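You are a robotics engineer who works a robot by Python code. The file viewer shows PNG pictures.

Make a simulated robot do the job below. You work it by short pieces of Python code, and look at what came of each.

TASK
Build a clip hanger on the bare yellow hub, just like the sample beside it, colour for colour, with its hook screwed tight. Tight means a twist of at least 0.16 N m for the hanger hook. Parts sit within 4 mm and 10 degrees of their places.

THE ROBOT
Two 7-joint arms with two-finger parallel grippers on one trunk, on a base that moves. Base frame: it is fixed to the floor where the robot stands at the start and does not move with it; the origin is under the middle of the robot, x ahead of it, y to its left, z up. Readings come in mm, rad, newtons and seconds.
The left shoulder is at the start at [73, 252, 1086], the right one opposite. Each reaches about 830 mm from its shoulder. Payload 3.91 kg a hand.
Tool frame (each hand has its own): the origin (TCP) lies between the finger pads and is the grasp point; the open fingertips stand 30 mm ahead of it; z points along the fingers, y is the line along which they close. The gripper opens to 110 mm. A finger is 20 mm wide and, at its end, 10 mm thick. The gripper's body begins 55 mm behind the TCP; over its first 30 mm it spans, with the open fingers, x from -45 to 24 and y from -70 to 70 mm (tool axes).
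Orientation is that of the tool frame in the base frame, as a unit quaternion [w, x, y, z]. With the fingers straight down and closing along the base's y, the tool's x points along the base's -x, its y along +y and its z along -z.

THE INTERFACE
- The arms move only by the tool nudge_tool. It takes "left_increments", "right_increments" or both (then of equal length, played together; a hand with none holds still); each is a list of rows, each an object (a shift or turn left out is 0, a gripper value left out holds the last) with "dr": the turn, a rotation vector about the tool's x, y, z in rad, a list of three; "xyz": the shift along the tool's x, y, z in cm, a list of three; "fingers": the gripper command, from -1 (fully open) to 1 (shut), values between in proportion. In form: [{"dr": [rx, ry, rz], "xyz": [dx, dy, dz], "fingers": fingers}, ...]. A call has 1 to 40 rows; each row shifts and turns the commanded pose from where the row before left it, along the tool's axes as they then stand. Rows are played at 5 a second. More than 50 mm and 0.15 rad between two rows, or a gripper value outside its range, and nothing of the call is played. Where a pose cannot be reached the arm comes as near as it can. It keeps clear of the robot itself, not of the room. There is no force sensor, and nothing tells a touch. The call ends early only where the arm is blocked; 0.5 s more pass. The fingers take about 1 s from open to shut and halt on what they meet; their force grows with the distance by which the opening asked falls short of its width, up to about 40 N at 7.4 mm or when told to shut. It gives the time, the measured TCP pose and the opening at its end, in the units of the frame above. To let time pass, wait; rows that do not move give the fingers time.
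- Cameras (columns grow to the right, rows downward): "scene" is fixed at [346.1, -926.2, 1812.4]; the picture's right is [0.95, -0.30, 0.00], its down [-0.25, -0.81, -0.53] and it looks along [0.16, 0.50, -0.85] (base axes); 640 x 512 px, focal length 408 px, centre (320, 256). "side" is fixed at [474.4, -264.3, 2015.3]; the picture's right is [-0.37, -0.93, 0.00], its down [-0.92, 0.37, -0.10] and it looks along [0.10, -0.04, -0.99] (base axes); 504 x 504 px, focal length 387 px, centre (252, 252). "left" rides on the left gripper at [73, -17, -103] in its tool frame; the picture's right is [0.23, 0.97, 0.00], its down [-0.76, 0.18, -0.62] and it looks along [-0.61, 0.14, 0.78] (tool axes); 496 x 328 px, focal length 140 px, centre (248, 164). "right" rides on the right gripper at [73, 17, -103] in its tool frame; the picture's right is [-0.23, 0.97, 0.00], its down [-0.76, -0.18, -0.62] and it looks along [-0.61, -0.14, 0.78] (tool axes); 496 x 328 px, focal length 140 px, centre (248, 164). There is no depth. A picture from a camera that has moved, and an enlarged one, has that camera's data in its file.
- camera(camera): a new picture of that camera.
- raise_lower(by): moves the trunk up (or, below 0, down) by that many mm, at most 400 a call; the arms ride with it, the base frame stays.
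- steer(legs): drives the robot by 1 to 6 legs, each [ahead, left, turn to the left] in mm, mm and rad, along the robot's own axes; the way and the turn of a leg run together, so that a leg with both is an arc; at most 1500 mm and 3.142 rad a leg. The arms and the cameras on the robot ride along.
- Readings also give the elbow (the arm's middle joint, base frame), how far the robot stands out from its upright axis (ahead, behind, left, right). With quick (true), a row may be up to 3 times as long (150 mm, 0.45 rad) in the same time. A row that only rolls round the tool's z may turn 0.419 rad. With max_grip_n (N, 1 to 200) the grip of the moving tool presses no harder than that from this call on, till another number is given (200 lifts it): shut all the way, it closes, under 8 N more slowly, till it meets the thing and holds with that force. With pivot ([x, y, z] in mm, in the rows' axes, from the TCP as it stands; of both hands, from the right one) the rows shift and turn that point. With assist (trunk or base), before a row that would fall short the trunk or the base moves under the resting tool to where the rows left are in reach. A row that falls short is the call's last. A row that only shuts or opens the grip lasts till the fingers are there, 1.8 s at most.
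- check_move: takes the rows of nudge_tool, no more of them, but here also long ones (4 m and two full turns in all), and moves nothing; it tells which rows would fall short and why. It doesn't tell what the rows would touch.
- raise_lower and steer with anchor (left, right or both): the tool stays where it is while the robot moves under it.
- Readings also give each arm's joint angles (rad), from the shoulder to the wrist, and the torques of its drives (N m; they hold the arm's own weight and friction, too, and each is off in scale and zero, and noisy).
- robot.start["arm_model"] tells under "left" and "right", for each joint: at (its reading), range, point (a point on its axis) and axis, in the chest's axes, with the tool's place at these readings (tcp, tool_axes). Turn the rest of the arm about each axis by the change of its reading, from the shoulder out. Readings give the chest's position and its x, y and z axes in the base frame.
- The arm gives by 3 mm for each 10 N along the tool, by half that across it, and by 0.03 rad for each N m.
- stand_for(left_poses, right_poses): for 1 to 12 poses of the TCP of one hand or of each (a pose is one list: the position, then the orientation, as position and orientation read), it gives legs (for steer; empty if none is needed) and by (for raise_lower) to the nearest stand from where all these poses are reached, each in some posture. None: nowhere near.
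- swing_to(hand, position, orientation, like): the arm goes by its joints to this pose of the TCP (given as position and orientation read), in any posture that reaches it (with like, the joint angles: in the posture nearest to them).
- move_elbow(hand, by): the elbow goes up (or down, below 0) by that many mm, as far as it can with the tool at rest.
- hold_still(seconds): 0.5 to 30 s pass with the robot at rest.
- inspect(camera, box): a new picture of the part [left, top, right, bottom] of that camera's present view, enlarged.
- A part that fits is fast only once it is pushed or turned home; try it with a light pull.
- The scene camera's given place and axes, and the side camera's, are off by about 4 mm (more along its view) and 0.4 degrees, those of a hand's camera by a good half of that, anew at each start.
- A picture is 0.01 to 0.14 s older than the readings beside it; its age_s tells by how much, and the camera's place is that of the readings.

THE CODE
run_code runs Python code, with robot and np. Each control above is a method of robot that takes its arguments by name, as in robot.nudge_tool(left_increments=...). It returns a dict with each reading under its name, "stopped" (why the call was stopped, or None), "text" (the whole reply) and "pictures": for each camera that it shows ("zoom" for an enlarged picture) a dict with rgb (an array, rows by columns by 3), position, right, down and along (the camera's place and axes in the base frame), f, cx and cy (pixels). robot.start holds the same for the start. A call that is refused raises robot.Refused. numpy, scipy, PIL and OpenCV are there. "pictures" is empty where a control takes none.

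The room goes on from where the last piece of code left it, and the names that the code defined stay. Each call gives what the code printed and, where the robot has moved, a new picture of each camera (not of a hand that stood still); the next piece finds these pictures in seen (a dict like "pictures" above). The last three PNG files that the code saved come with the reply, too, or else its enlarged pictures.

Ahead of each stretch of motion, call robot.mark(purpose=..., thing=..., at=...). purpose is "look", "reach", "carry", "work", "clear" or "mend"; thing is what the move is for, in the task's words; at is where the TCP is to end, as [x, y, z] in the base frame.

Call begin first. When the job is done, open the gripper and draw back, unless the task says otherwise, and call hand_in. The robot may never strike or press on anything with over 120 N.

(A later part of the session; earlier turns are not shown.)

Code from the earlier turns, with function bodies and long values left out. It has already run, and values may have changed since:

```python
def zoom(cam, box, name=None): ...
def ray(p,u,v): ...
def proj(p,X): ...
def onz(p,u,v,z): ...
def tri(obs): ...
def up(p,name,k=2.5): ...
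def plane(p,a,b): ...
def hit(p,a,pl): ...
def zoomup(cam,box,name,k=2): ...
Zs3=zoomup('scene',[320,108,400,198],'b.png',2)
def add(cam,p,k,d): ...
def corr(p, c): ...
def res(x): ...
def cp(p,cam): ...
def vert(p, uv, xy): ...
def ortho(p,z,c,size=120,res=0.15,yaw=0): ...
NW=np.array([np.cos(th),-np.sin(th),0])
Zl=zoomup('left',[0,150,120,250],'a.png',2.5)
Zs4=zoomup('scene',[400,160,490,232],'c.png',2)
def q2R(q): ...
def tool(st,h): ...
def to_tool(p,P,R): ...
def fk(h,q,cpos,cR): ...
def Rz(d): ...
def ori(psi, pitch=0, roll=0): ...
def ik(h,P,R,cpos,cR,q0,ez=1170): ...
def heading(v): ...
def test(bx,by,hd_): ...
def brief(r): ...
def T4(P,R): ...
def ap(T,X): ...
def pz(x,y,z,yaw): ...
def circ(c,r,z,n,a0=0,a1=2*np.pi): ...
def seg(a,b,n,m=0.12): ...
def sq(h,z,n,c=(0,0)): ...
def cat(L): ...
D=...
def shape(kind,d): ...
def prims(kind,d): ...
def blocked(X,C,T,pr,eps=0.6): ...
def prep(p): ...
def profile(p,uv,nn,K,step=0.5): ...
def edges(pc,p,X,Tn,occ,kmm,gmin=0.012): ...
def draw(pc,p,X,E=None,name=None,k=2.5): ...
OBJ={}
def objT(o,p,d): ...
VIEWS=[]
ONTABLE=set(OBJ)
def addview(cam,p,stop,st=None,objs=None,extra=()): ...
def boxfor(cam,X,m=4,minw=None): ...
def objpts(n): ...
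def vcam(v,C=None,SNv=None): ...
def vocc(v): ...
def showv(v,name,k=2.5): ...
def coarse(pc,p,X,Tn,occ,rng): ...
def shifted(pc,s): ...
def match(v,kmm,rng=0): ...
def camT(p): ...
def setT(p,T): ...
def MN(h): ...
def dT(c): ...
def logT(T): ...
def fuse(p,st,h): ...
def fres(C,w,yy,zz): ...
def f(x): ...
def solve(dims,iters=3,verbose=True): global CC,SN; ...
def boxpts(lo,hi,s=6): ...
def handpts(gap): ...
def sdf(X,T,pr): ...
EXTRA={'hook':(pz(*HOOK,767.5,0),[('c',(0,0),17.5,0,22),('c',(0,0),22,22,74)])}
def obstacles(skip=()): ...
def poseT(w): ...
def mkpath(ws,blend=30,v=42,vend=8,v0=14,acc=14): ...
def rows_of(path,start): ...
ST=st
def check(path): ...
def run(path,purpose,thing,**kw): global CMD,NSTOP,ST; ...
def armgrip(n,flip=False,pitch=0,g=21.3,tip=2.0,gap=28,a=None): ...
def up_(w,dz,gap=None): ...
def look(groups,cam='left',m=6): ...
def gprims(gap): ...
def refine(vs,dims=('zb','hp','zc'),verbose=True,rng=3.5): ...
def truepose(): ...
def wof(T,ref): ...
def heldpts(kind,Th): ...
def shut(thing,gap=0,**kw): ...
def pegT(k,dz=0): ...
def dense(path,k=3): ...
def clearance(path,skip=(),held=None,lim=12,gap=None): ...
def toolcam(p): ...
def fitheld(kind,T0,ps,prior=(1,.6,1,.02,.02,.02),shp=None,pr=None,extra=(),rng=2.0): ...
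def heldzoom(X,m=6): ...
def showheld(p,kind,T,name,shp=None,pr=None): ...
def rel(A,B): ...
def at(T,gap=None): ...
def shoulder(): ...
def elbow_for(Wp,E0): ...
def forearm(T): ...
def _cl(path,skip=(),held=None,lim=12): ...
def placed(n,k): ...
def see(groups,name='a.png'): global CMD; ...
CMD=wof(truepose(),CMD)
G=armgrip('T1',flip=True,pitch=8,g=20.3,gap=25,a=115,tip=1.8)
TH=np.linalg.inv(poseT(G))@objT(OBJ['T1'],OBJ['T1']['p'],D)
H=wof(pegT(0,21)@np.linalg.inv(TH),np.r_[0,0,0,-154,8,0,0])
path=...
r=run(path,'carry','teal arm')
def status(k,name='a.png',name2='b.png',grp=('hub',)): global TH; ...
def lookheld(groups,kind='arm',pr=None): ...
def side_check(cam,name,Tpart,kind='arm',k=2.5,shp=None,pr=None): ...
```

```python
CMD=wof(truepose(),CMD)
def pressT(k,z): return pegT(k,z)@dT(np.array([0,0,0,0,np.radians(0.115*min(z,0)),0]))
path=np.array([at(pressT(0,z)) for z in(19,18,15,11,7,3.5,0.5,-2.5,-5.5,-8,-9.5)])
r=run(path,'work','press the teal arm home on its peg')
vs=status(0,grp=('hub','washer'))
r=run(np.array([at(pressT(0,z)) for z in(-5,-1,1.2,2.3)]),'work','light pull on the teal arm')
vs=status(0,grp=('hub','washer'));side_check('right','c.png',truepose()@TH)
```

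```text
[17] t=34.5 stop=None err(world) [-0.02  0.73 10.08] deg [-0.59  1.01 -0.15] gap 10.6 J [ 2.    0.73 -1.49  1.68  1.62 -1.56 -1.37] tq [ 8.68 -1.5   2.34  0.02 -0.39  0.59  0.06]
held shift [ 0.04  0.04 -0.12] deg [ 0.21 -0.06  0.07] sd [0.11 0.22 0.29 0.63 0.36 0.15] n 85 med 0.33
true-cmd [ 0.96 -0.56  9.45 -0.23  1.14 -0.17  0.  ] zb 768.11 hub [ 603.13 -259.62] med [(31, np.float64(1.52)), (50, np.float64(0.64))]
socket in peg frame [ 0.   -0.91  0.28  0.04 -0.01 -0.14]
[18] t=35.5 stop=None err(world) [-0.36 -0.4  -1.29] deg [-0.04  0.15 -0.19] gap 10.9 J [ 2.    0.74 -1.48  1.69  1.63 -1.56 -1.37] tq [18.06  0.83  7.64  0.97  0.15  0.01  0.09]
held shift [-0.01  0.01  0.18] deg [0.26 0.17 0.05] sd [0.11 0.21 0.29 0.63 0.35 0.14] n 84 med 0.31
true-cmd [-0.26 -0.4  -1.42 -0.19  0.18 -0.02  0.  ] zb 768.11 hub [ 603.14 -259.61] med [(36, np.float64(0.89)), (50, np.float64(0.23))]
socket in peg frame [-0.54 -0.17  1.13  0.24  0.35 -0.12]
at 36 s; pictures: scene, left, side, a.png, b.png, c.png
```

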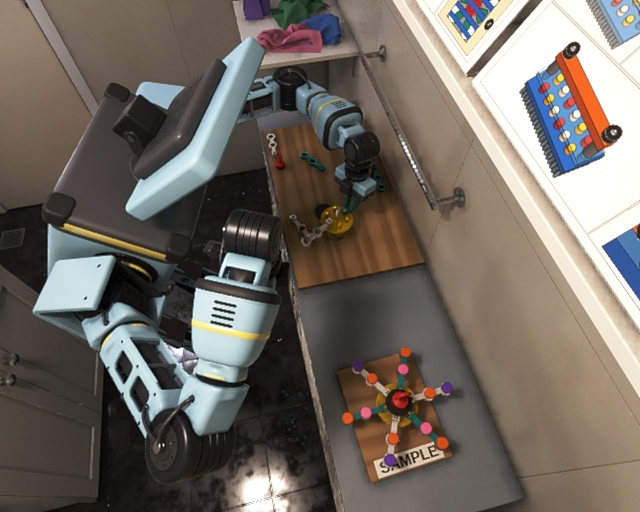

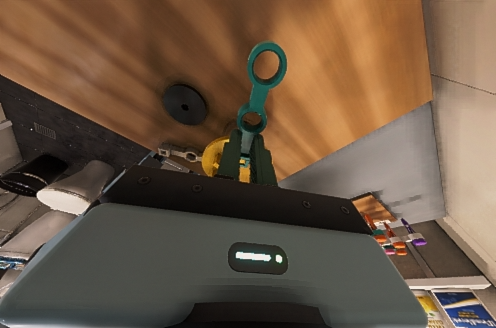

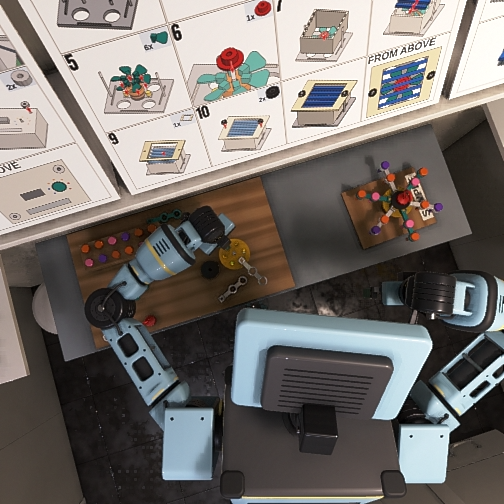

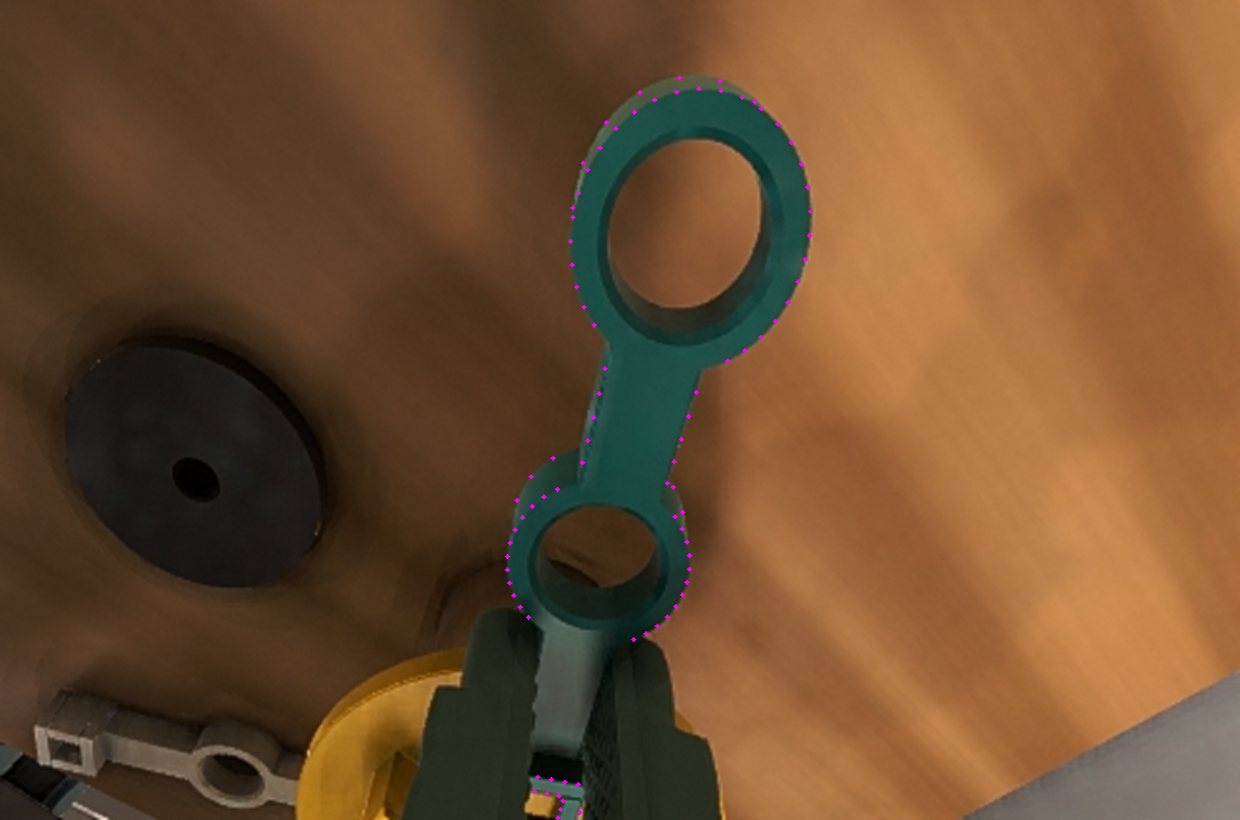

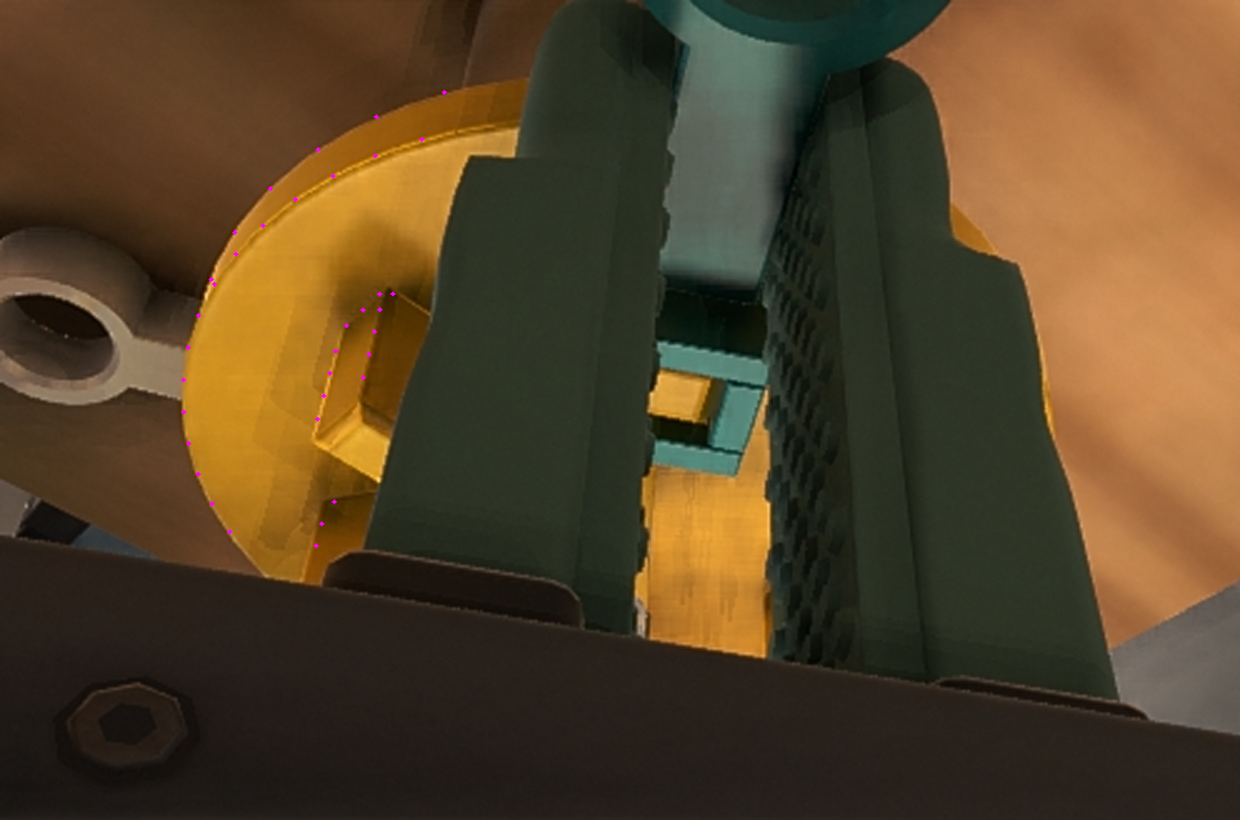

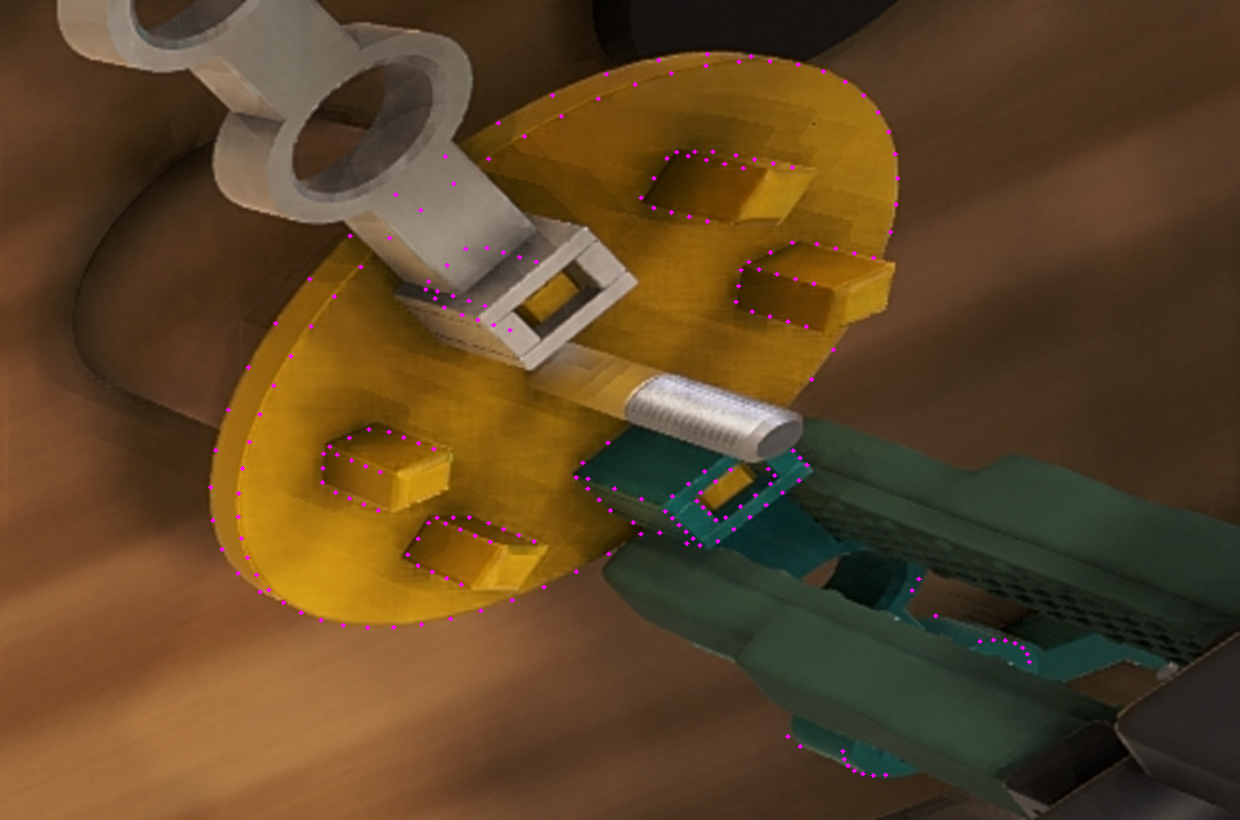

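```python
r=run(np.array([up_(CMD,0.9),up_(CMD,1.7)]),'work','light pull on the teal arm')
vs=status(0,grp=('hub','washer'));side_check('right','c.png',truepose()@TH)
```

```text
[19] t=36.2 stop=None err(world) [-0.36  0.5   0.31] deg [-0.04  0.15 -0.19] gap 10.9 J [ 2.01  0.74 -1.48  1.69  1.63 -1.57 -1.37] tq [17.85  0.56  7.58  0.07  0.16 -0.08  0.08]
held shift [-0.   -0.01 -0.11] deg [ 0.04 -0.04  0.01] sd [0.11 0.22 0.29 0.63 0.35 0.15] n 83 med 0.28
true-cmd [-0.07 -0.19 -0.64 -0.17  0.16 -0.02  0.  ] zb 768.14 hub [ 603.14 -259.59] med [(33, np.float64(0.93)), (50, np.float64(0.25))]
socket in peg frame [-0.28 -0.1   3.45  0.28  0.29 -0.09]
at 36 s; pictures: scene, side, a.png, b.png, c.png
```

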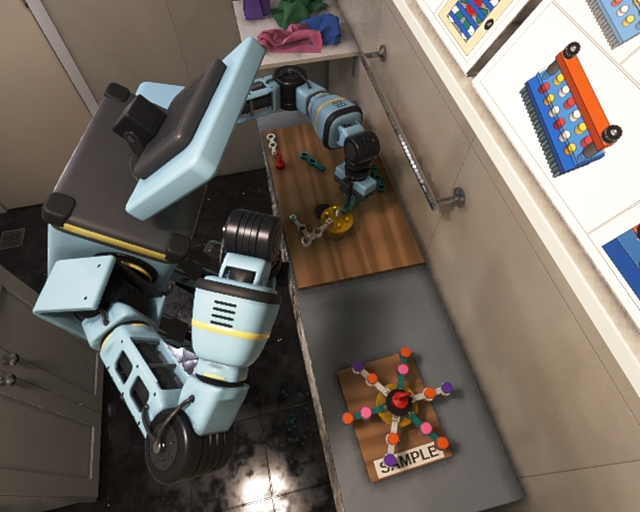

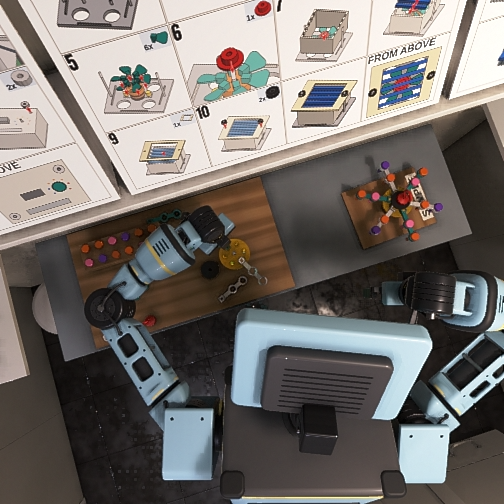

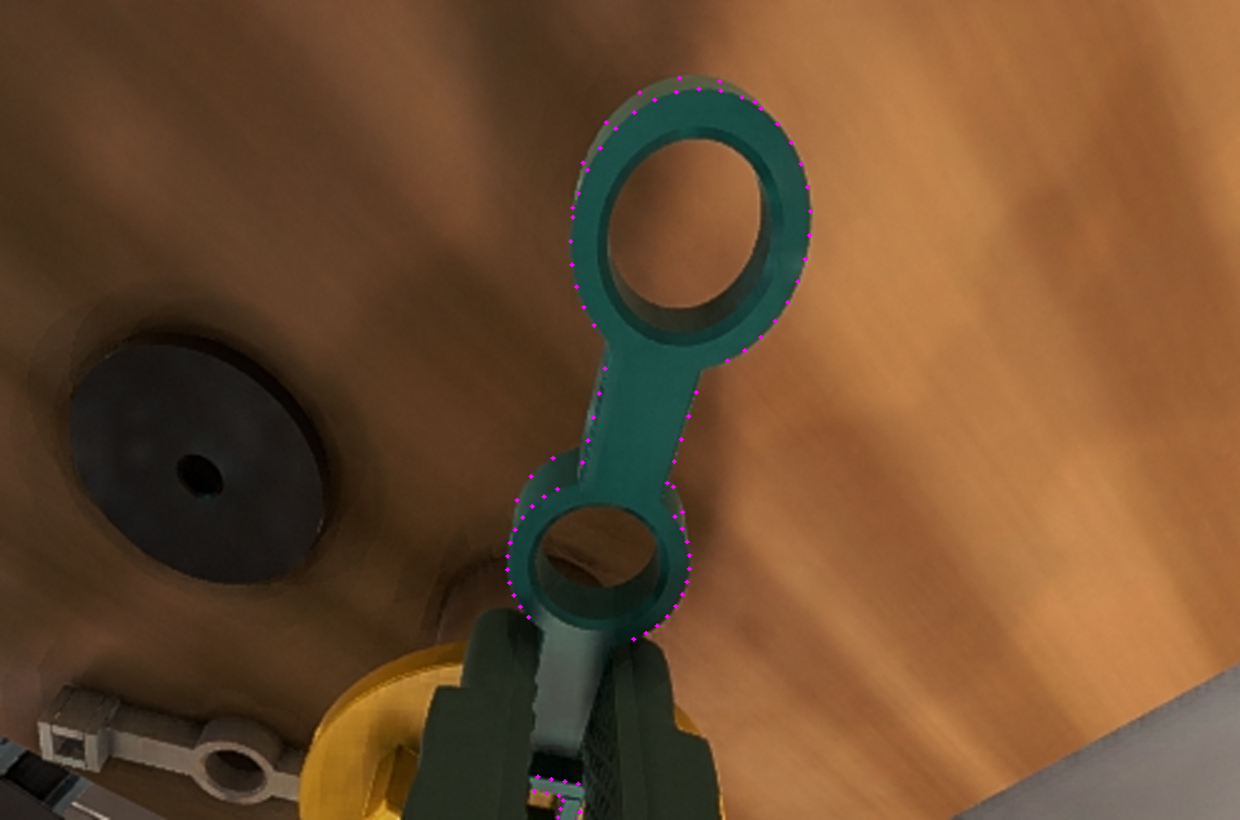

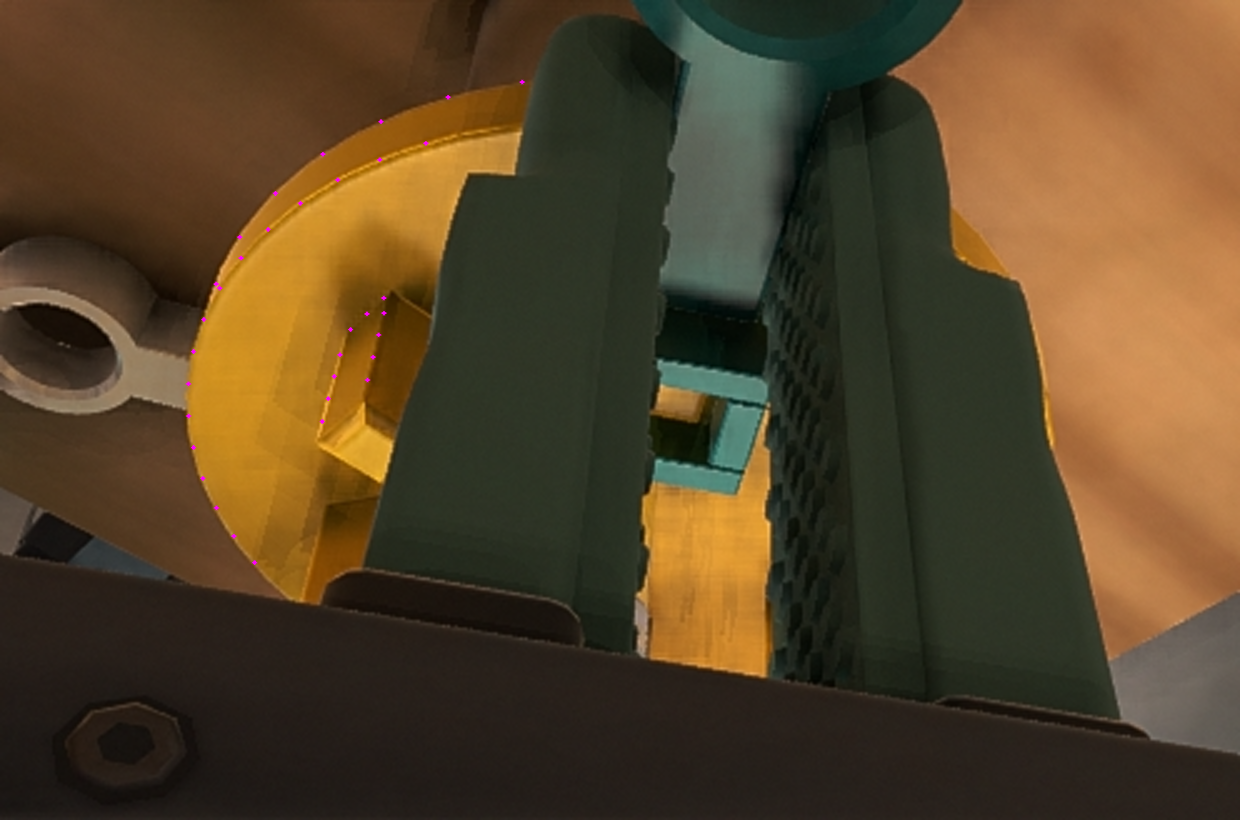

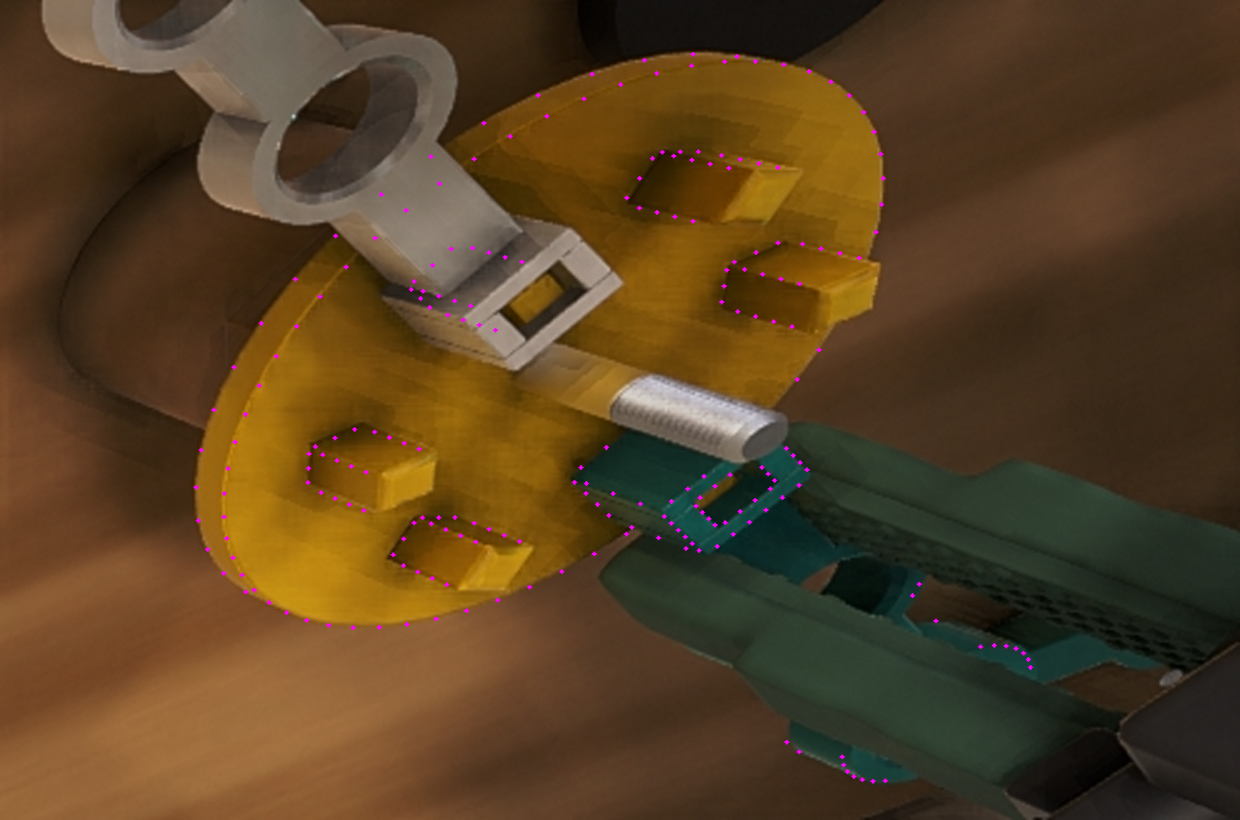

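```python
def release(seatw,thing,gap=24):
    return run(np.array([up_(seatw,1.0),up_(seatw,-1.0),up_(seatw,-1.0),up_(seatw,-0.3,gap),up_(seatw,-0.3,gap)]),'clear',thing)
r=release(up_(CMD,-3.5),'teal arm');placed('T1p',0)
G=armgrip('W2',gap=26,a=-70,tip=1.8,g=21)
Hv=up_(G,26)
path=mkpath([CMD,up_(CMD,45),[560,-190,925,-100,3,0,26],up_(G,80),Hv],blend=[20,40,25])
clearance(path,lim=15)
r=run(path,'reach','white arm')
w=see([['W2']])
```

```text
[20] t=37.5 stop=None err(world) [-1.06 -0.9  -0.99] deg [-0.1   0.38 -0.19] gap 23.8 J [ 2.    0.74 -1.48  1.68  1.62 -1.56 -1.37] tq [17.84  0.67  7.71  0.92  0.09 -0.01  0.05]
clearance (of 48 ): {'fing-T1p': (5.0, 0), 'fing-hub': (9.4, 0), 'fing-W2': (12.0, 47)}
[21] t=41.2 stop=None err(world) [-2.08 -0.72 -0.44] deg [-0.03  0.16 -0.11] gap 24.8 J [ 1.93  0.89 -1.63  2.33  1.36 -1.5   0.59] tq [13.09  1.28  6.15  1.04  0.13 -0.03  0.02]
true-cmd [-1.59 -0.03 -0.21 -0.17 -0.01  0.18  0.  ] zb 768.13 med [np.float64(0.56)]
at 41 s; pictures: scene, left, side, a.png
```

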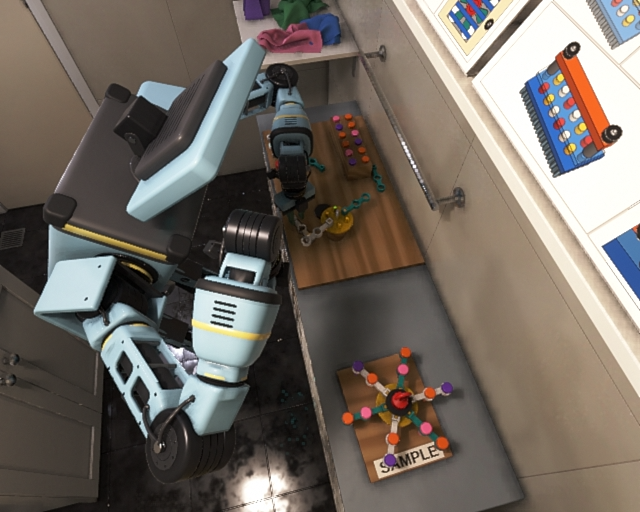

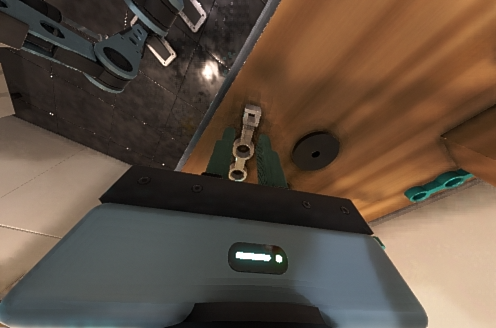

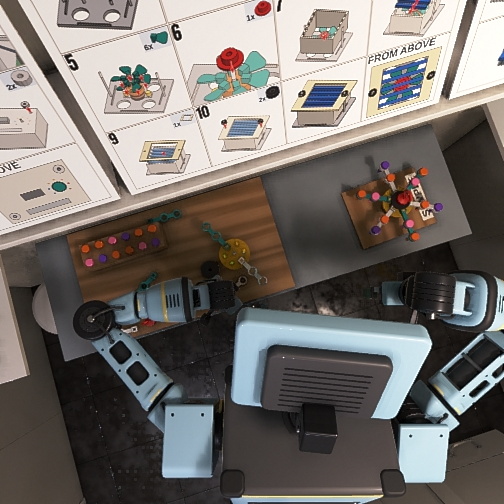

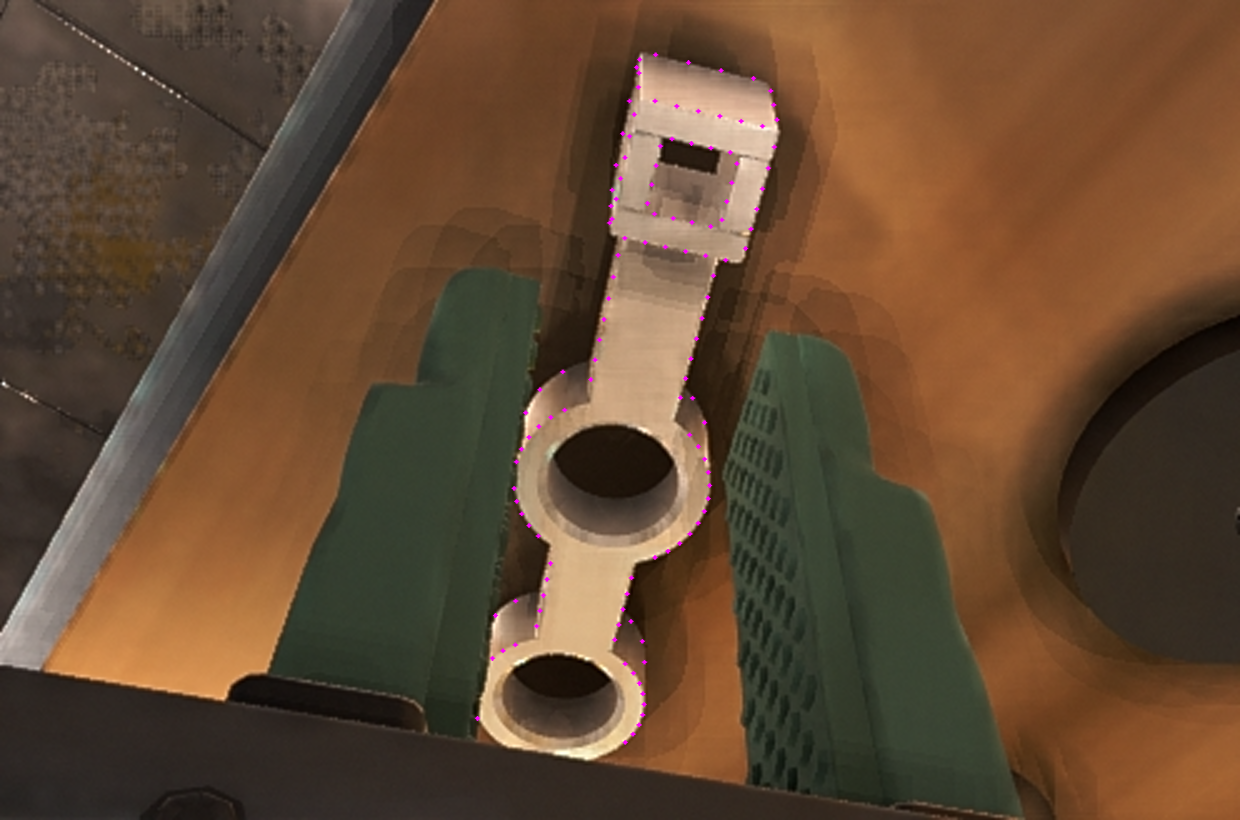

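```python
def grab(n,**kw):
    global CMD,TH
    CMD=wof(truepose(),CMD)
    G=armgrip(n,gap=25,tip=1.8,**kw)
    TH=np.linalg.inv(poseT(G))@objT(OBJ[n],OBJ[n]['p'],D);nm='white arm' if n[0]=='W' else 'teal arm'
    run(mkpath([CMD,up_(G,14),G],blend=6,v=14,v0=7,vend=3,acc=5),'reach',nm)
    r=shut(nm);assert 8<r['left_finger_gap']<13.5
    ONTABLE.discard(n)
grab('W2',g=21,a=-70)
H=wof(pegT(5,21)@np.linalg.inv(TH),np.r_[0,0,0,-34,0,0,0]);print(H)
path=mkpath([CMD,up_(CMD,135)+[-4,6,0,0,0,0,0],up_(H,36),H],blend=[35,18],v=38,vend=5,acc=11)
clearance(path,held=heldpts('arm',TH),gap=12,lim=20)
```

```text
[22] t=42.3 stop=None err(world) [ 0.54 -0.18  0.57] deg [-0.12  0.23  0.29] gap 24.8 J [ 1.89  0.88 -1.68  2.29  1.29 -1.46  0.59] tq [13.01  1.09  6.34  1.14  0.01  0.05  0.09]
[23] t=42.9 stop=None err(world) [ 0.54 -0.28  0.67] deg [-0.19  0.13  0.29] gap 10.8 J [ 1.89  0.88 -1.68  2.29  1.29 -1.46  0.59] tq [12.64  1.21  6.14  1.64  0.1  -0.11  0.07]
[ 645.38 -288.22  898.45  -34.11    0.      0.      0.  ]
clearance (of 42 ): {'held-board': (4.4, 0), 'held-hub': (5.0, 41), 'fing-board': (6.2, 0), 'held-T1p': (9.0, 41), 'fing-hub': (10.4, 41), 'held-W1': (18.6, 8)}
at 43 s; pictures: scene, left, side
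```

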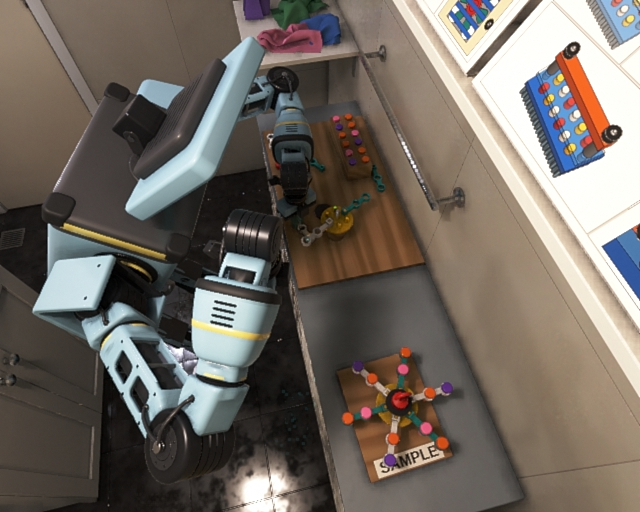

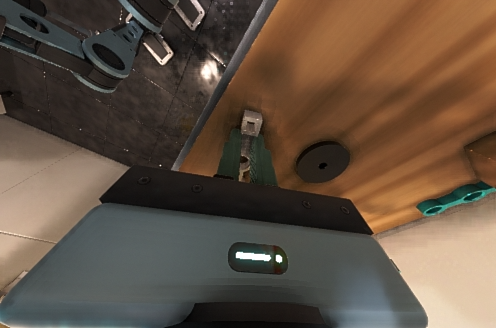

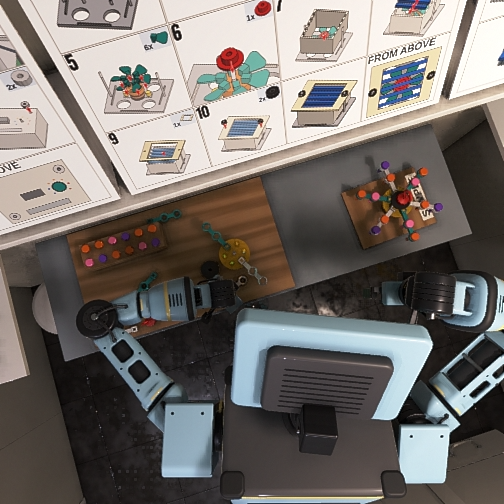

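```python
r=run(path,'carry','white arm')
vs=status(5,grp=('hub','washer'));side_check('right','c.png',truepose()@TH)
```

```text
[24] t=46.1 stop=None err(world) [-0.28 -1.38  1.25] deg [ 0.18  0.19 -0.08] gap 10.8 J [ 2.1   0.57 -1.55  1.64  1.57 -1.59  0.85] tq [18.37  0.16  7.53  0.4   0.06 -0.02  0.07]
held shift [-0.85  0.14 -0.28] deg [ 0.06  0.01 -0.4 ] sd [0.22 0.12 0.42 0.45 0.3  0.16] n 64 med 0.34
true-cmd [-0.17 -1.22  0.51 -0.05 -0.25  0.05  0.  ] zb 768.16 hub [ 603.2  -259.65] med [(72, np.float64(0.44)), (31, np.float64(0.67))]
socket in peg frame [-0.53 -0.98 21.31  0.    0.26 -0.44]
at 46 s; pictures: scene, left, side, a.png, b.png, c.png
```

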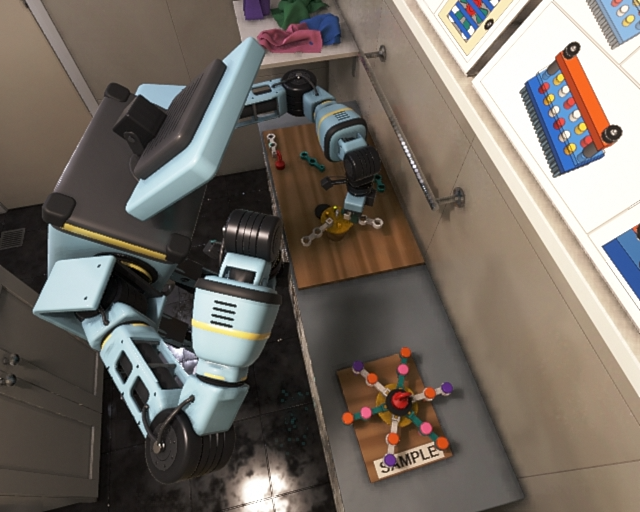

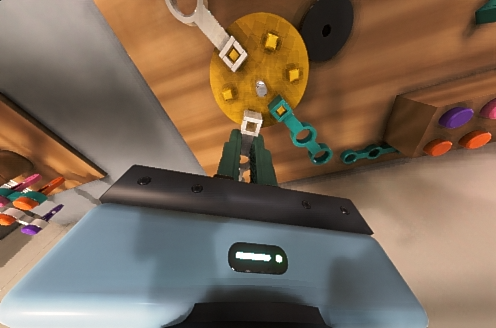

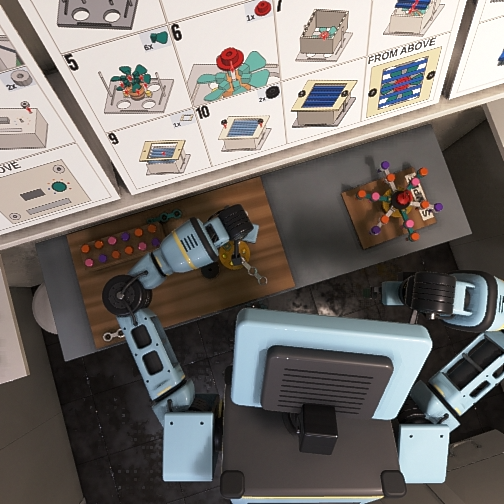

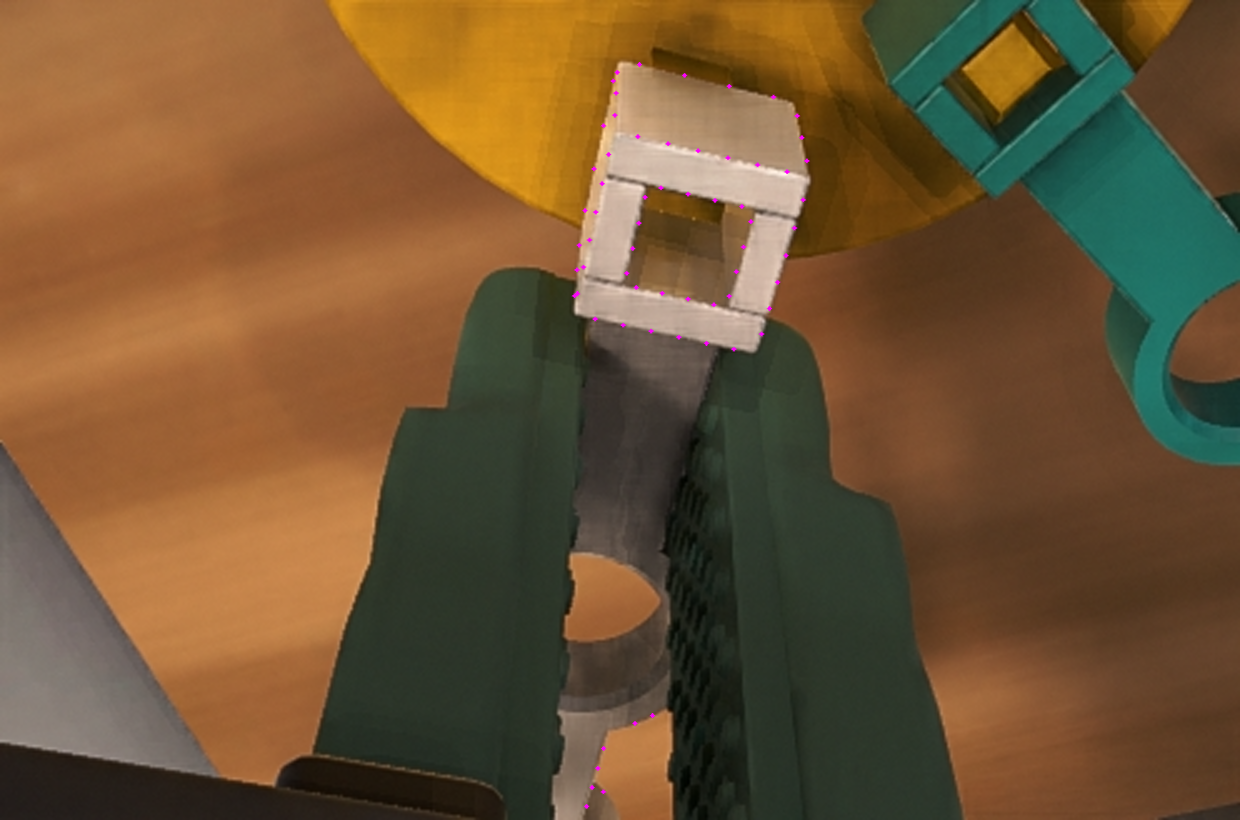

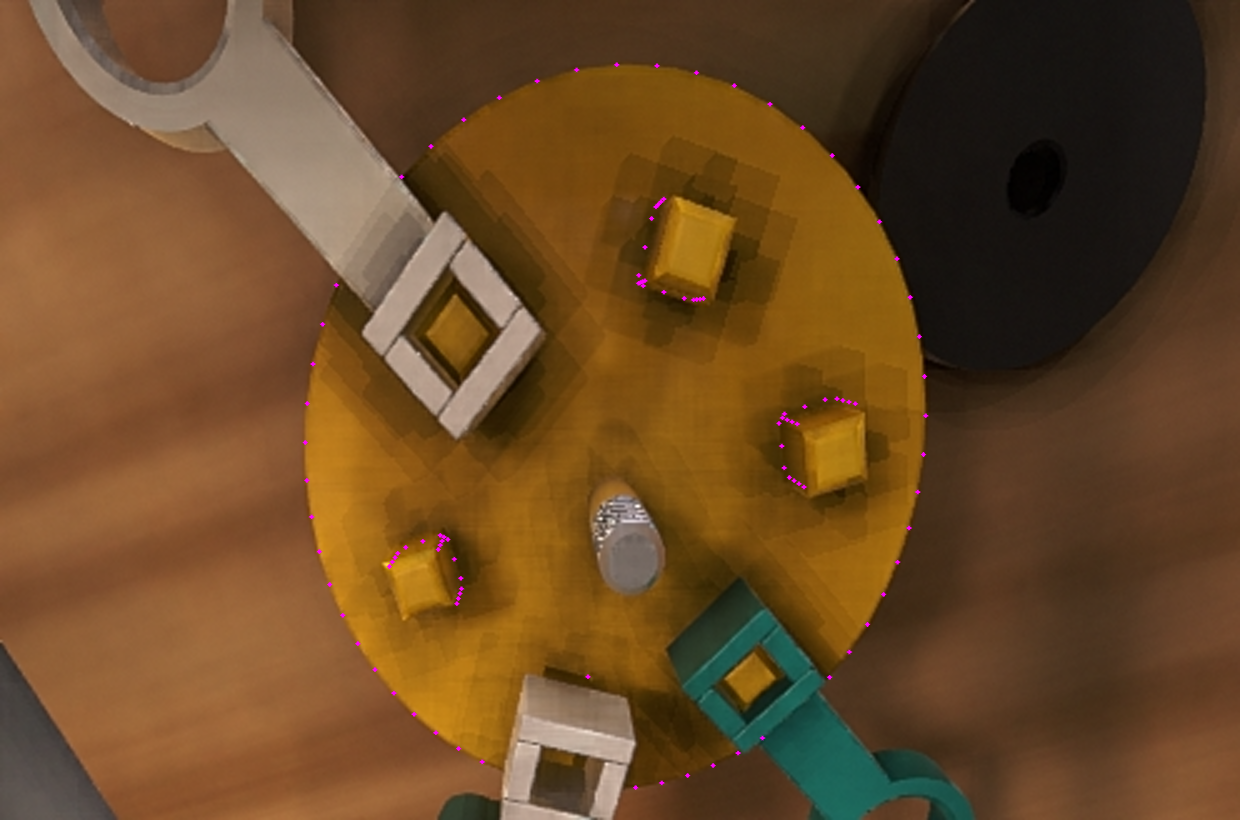

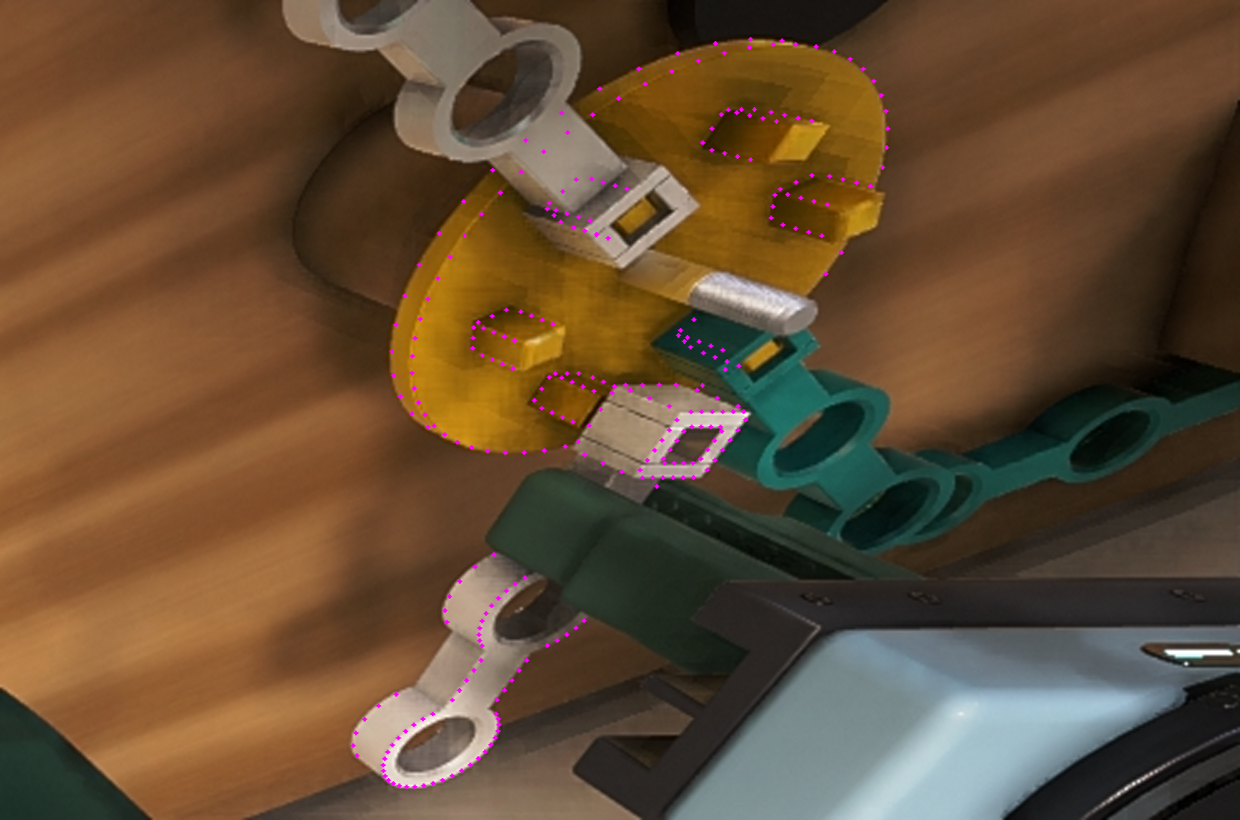

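```python
def insert(k,thing,grp=('hub',)):
    global CMD
    CMD=wof(truepose(),CMD)
    r=run(np.array([at(pressT(k,z)) for z in(19,18,15,11,7,3.5,1,-1,-2.3)]),'carry',thing+' onto its peg')
    return status(k,grp=grp)
vs=insert(5,'white arm',('hub','washer'))
l0=vcam(VIEWS[7]);l0=dict(l0,f=Zl['f'],cx=Zl['cx'],cy=Zl['cy'])
pl=plane(l0,(835/2.5,87/2.5),(0,707/2.5))
for a in[(918/2,0),(497/2,511)]: X=hit(cp(Zs4,'scene'),a,pl);print('grout',X,X@NW)
pl=plane(l0,(0,603/2.5),(560/2.5,668/2.5));X=hit(cp(Zs4,'scene'),(510/2,695/2),pl);print('rail',X,X@NW)
print('T3',[ap(objT(OBJ['T3'],OBJ['T3']['p'],D),np.array([[x,0,0.]]))[0]@NW for x in(0,67)],'board back',onz(cp(Zs3,'scene'),1063/2,510,D['zb'])@NW)
```

```text
[25] t=48.1 stop=None err(world) [1.95 0.92 1.26] deg [-0.19 -0.29  0.11] gap 10.6 J [ 2.06  0.58 -1.56  1.65  1.52 -1.55  0.86] tq [15.74  0.08  5.87  0.54  0.16 -0.15  0.06]
held shift [0.09 0.06 0.61] deg [-0.57  2.16  0.04] sd [0.23 0.12 0.44 0.45 0.31 0.17] n 64 med 0.43
true-cmd [ 0.59  0.35  1.24  0.02  0.33 -0.01  0.  ] zb 768.21 hub [ 603.31 -259.59] med [(72, np.float64(0.94)), (22, np.float64(0.54))]
socket in peg frame [ 0.5   0.58 -0.62 -0.56  1.56  0.06]
grout [ 833.93 -406.84 1154.34] 861.8002924055845
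grout [ 834.25 -407.35  883.57] 862.1580801807515
rail [ 763.47 -456.59 1071.38] 795.2232656431677
T3 [np.float64(810.1544189408029), np.float64(809.0960014626735)] board back 849.6746480493717
at 48 s; pictures: scene, left, side, a.png, b.png
```

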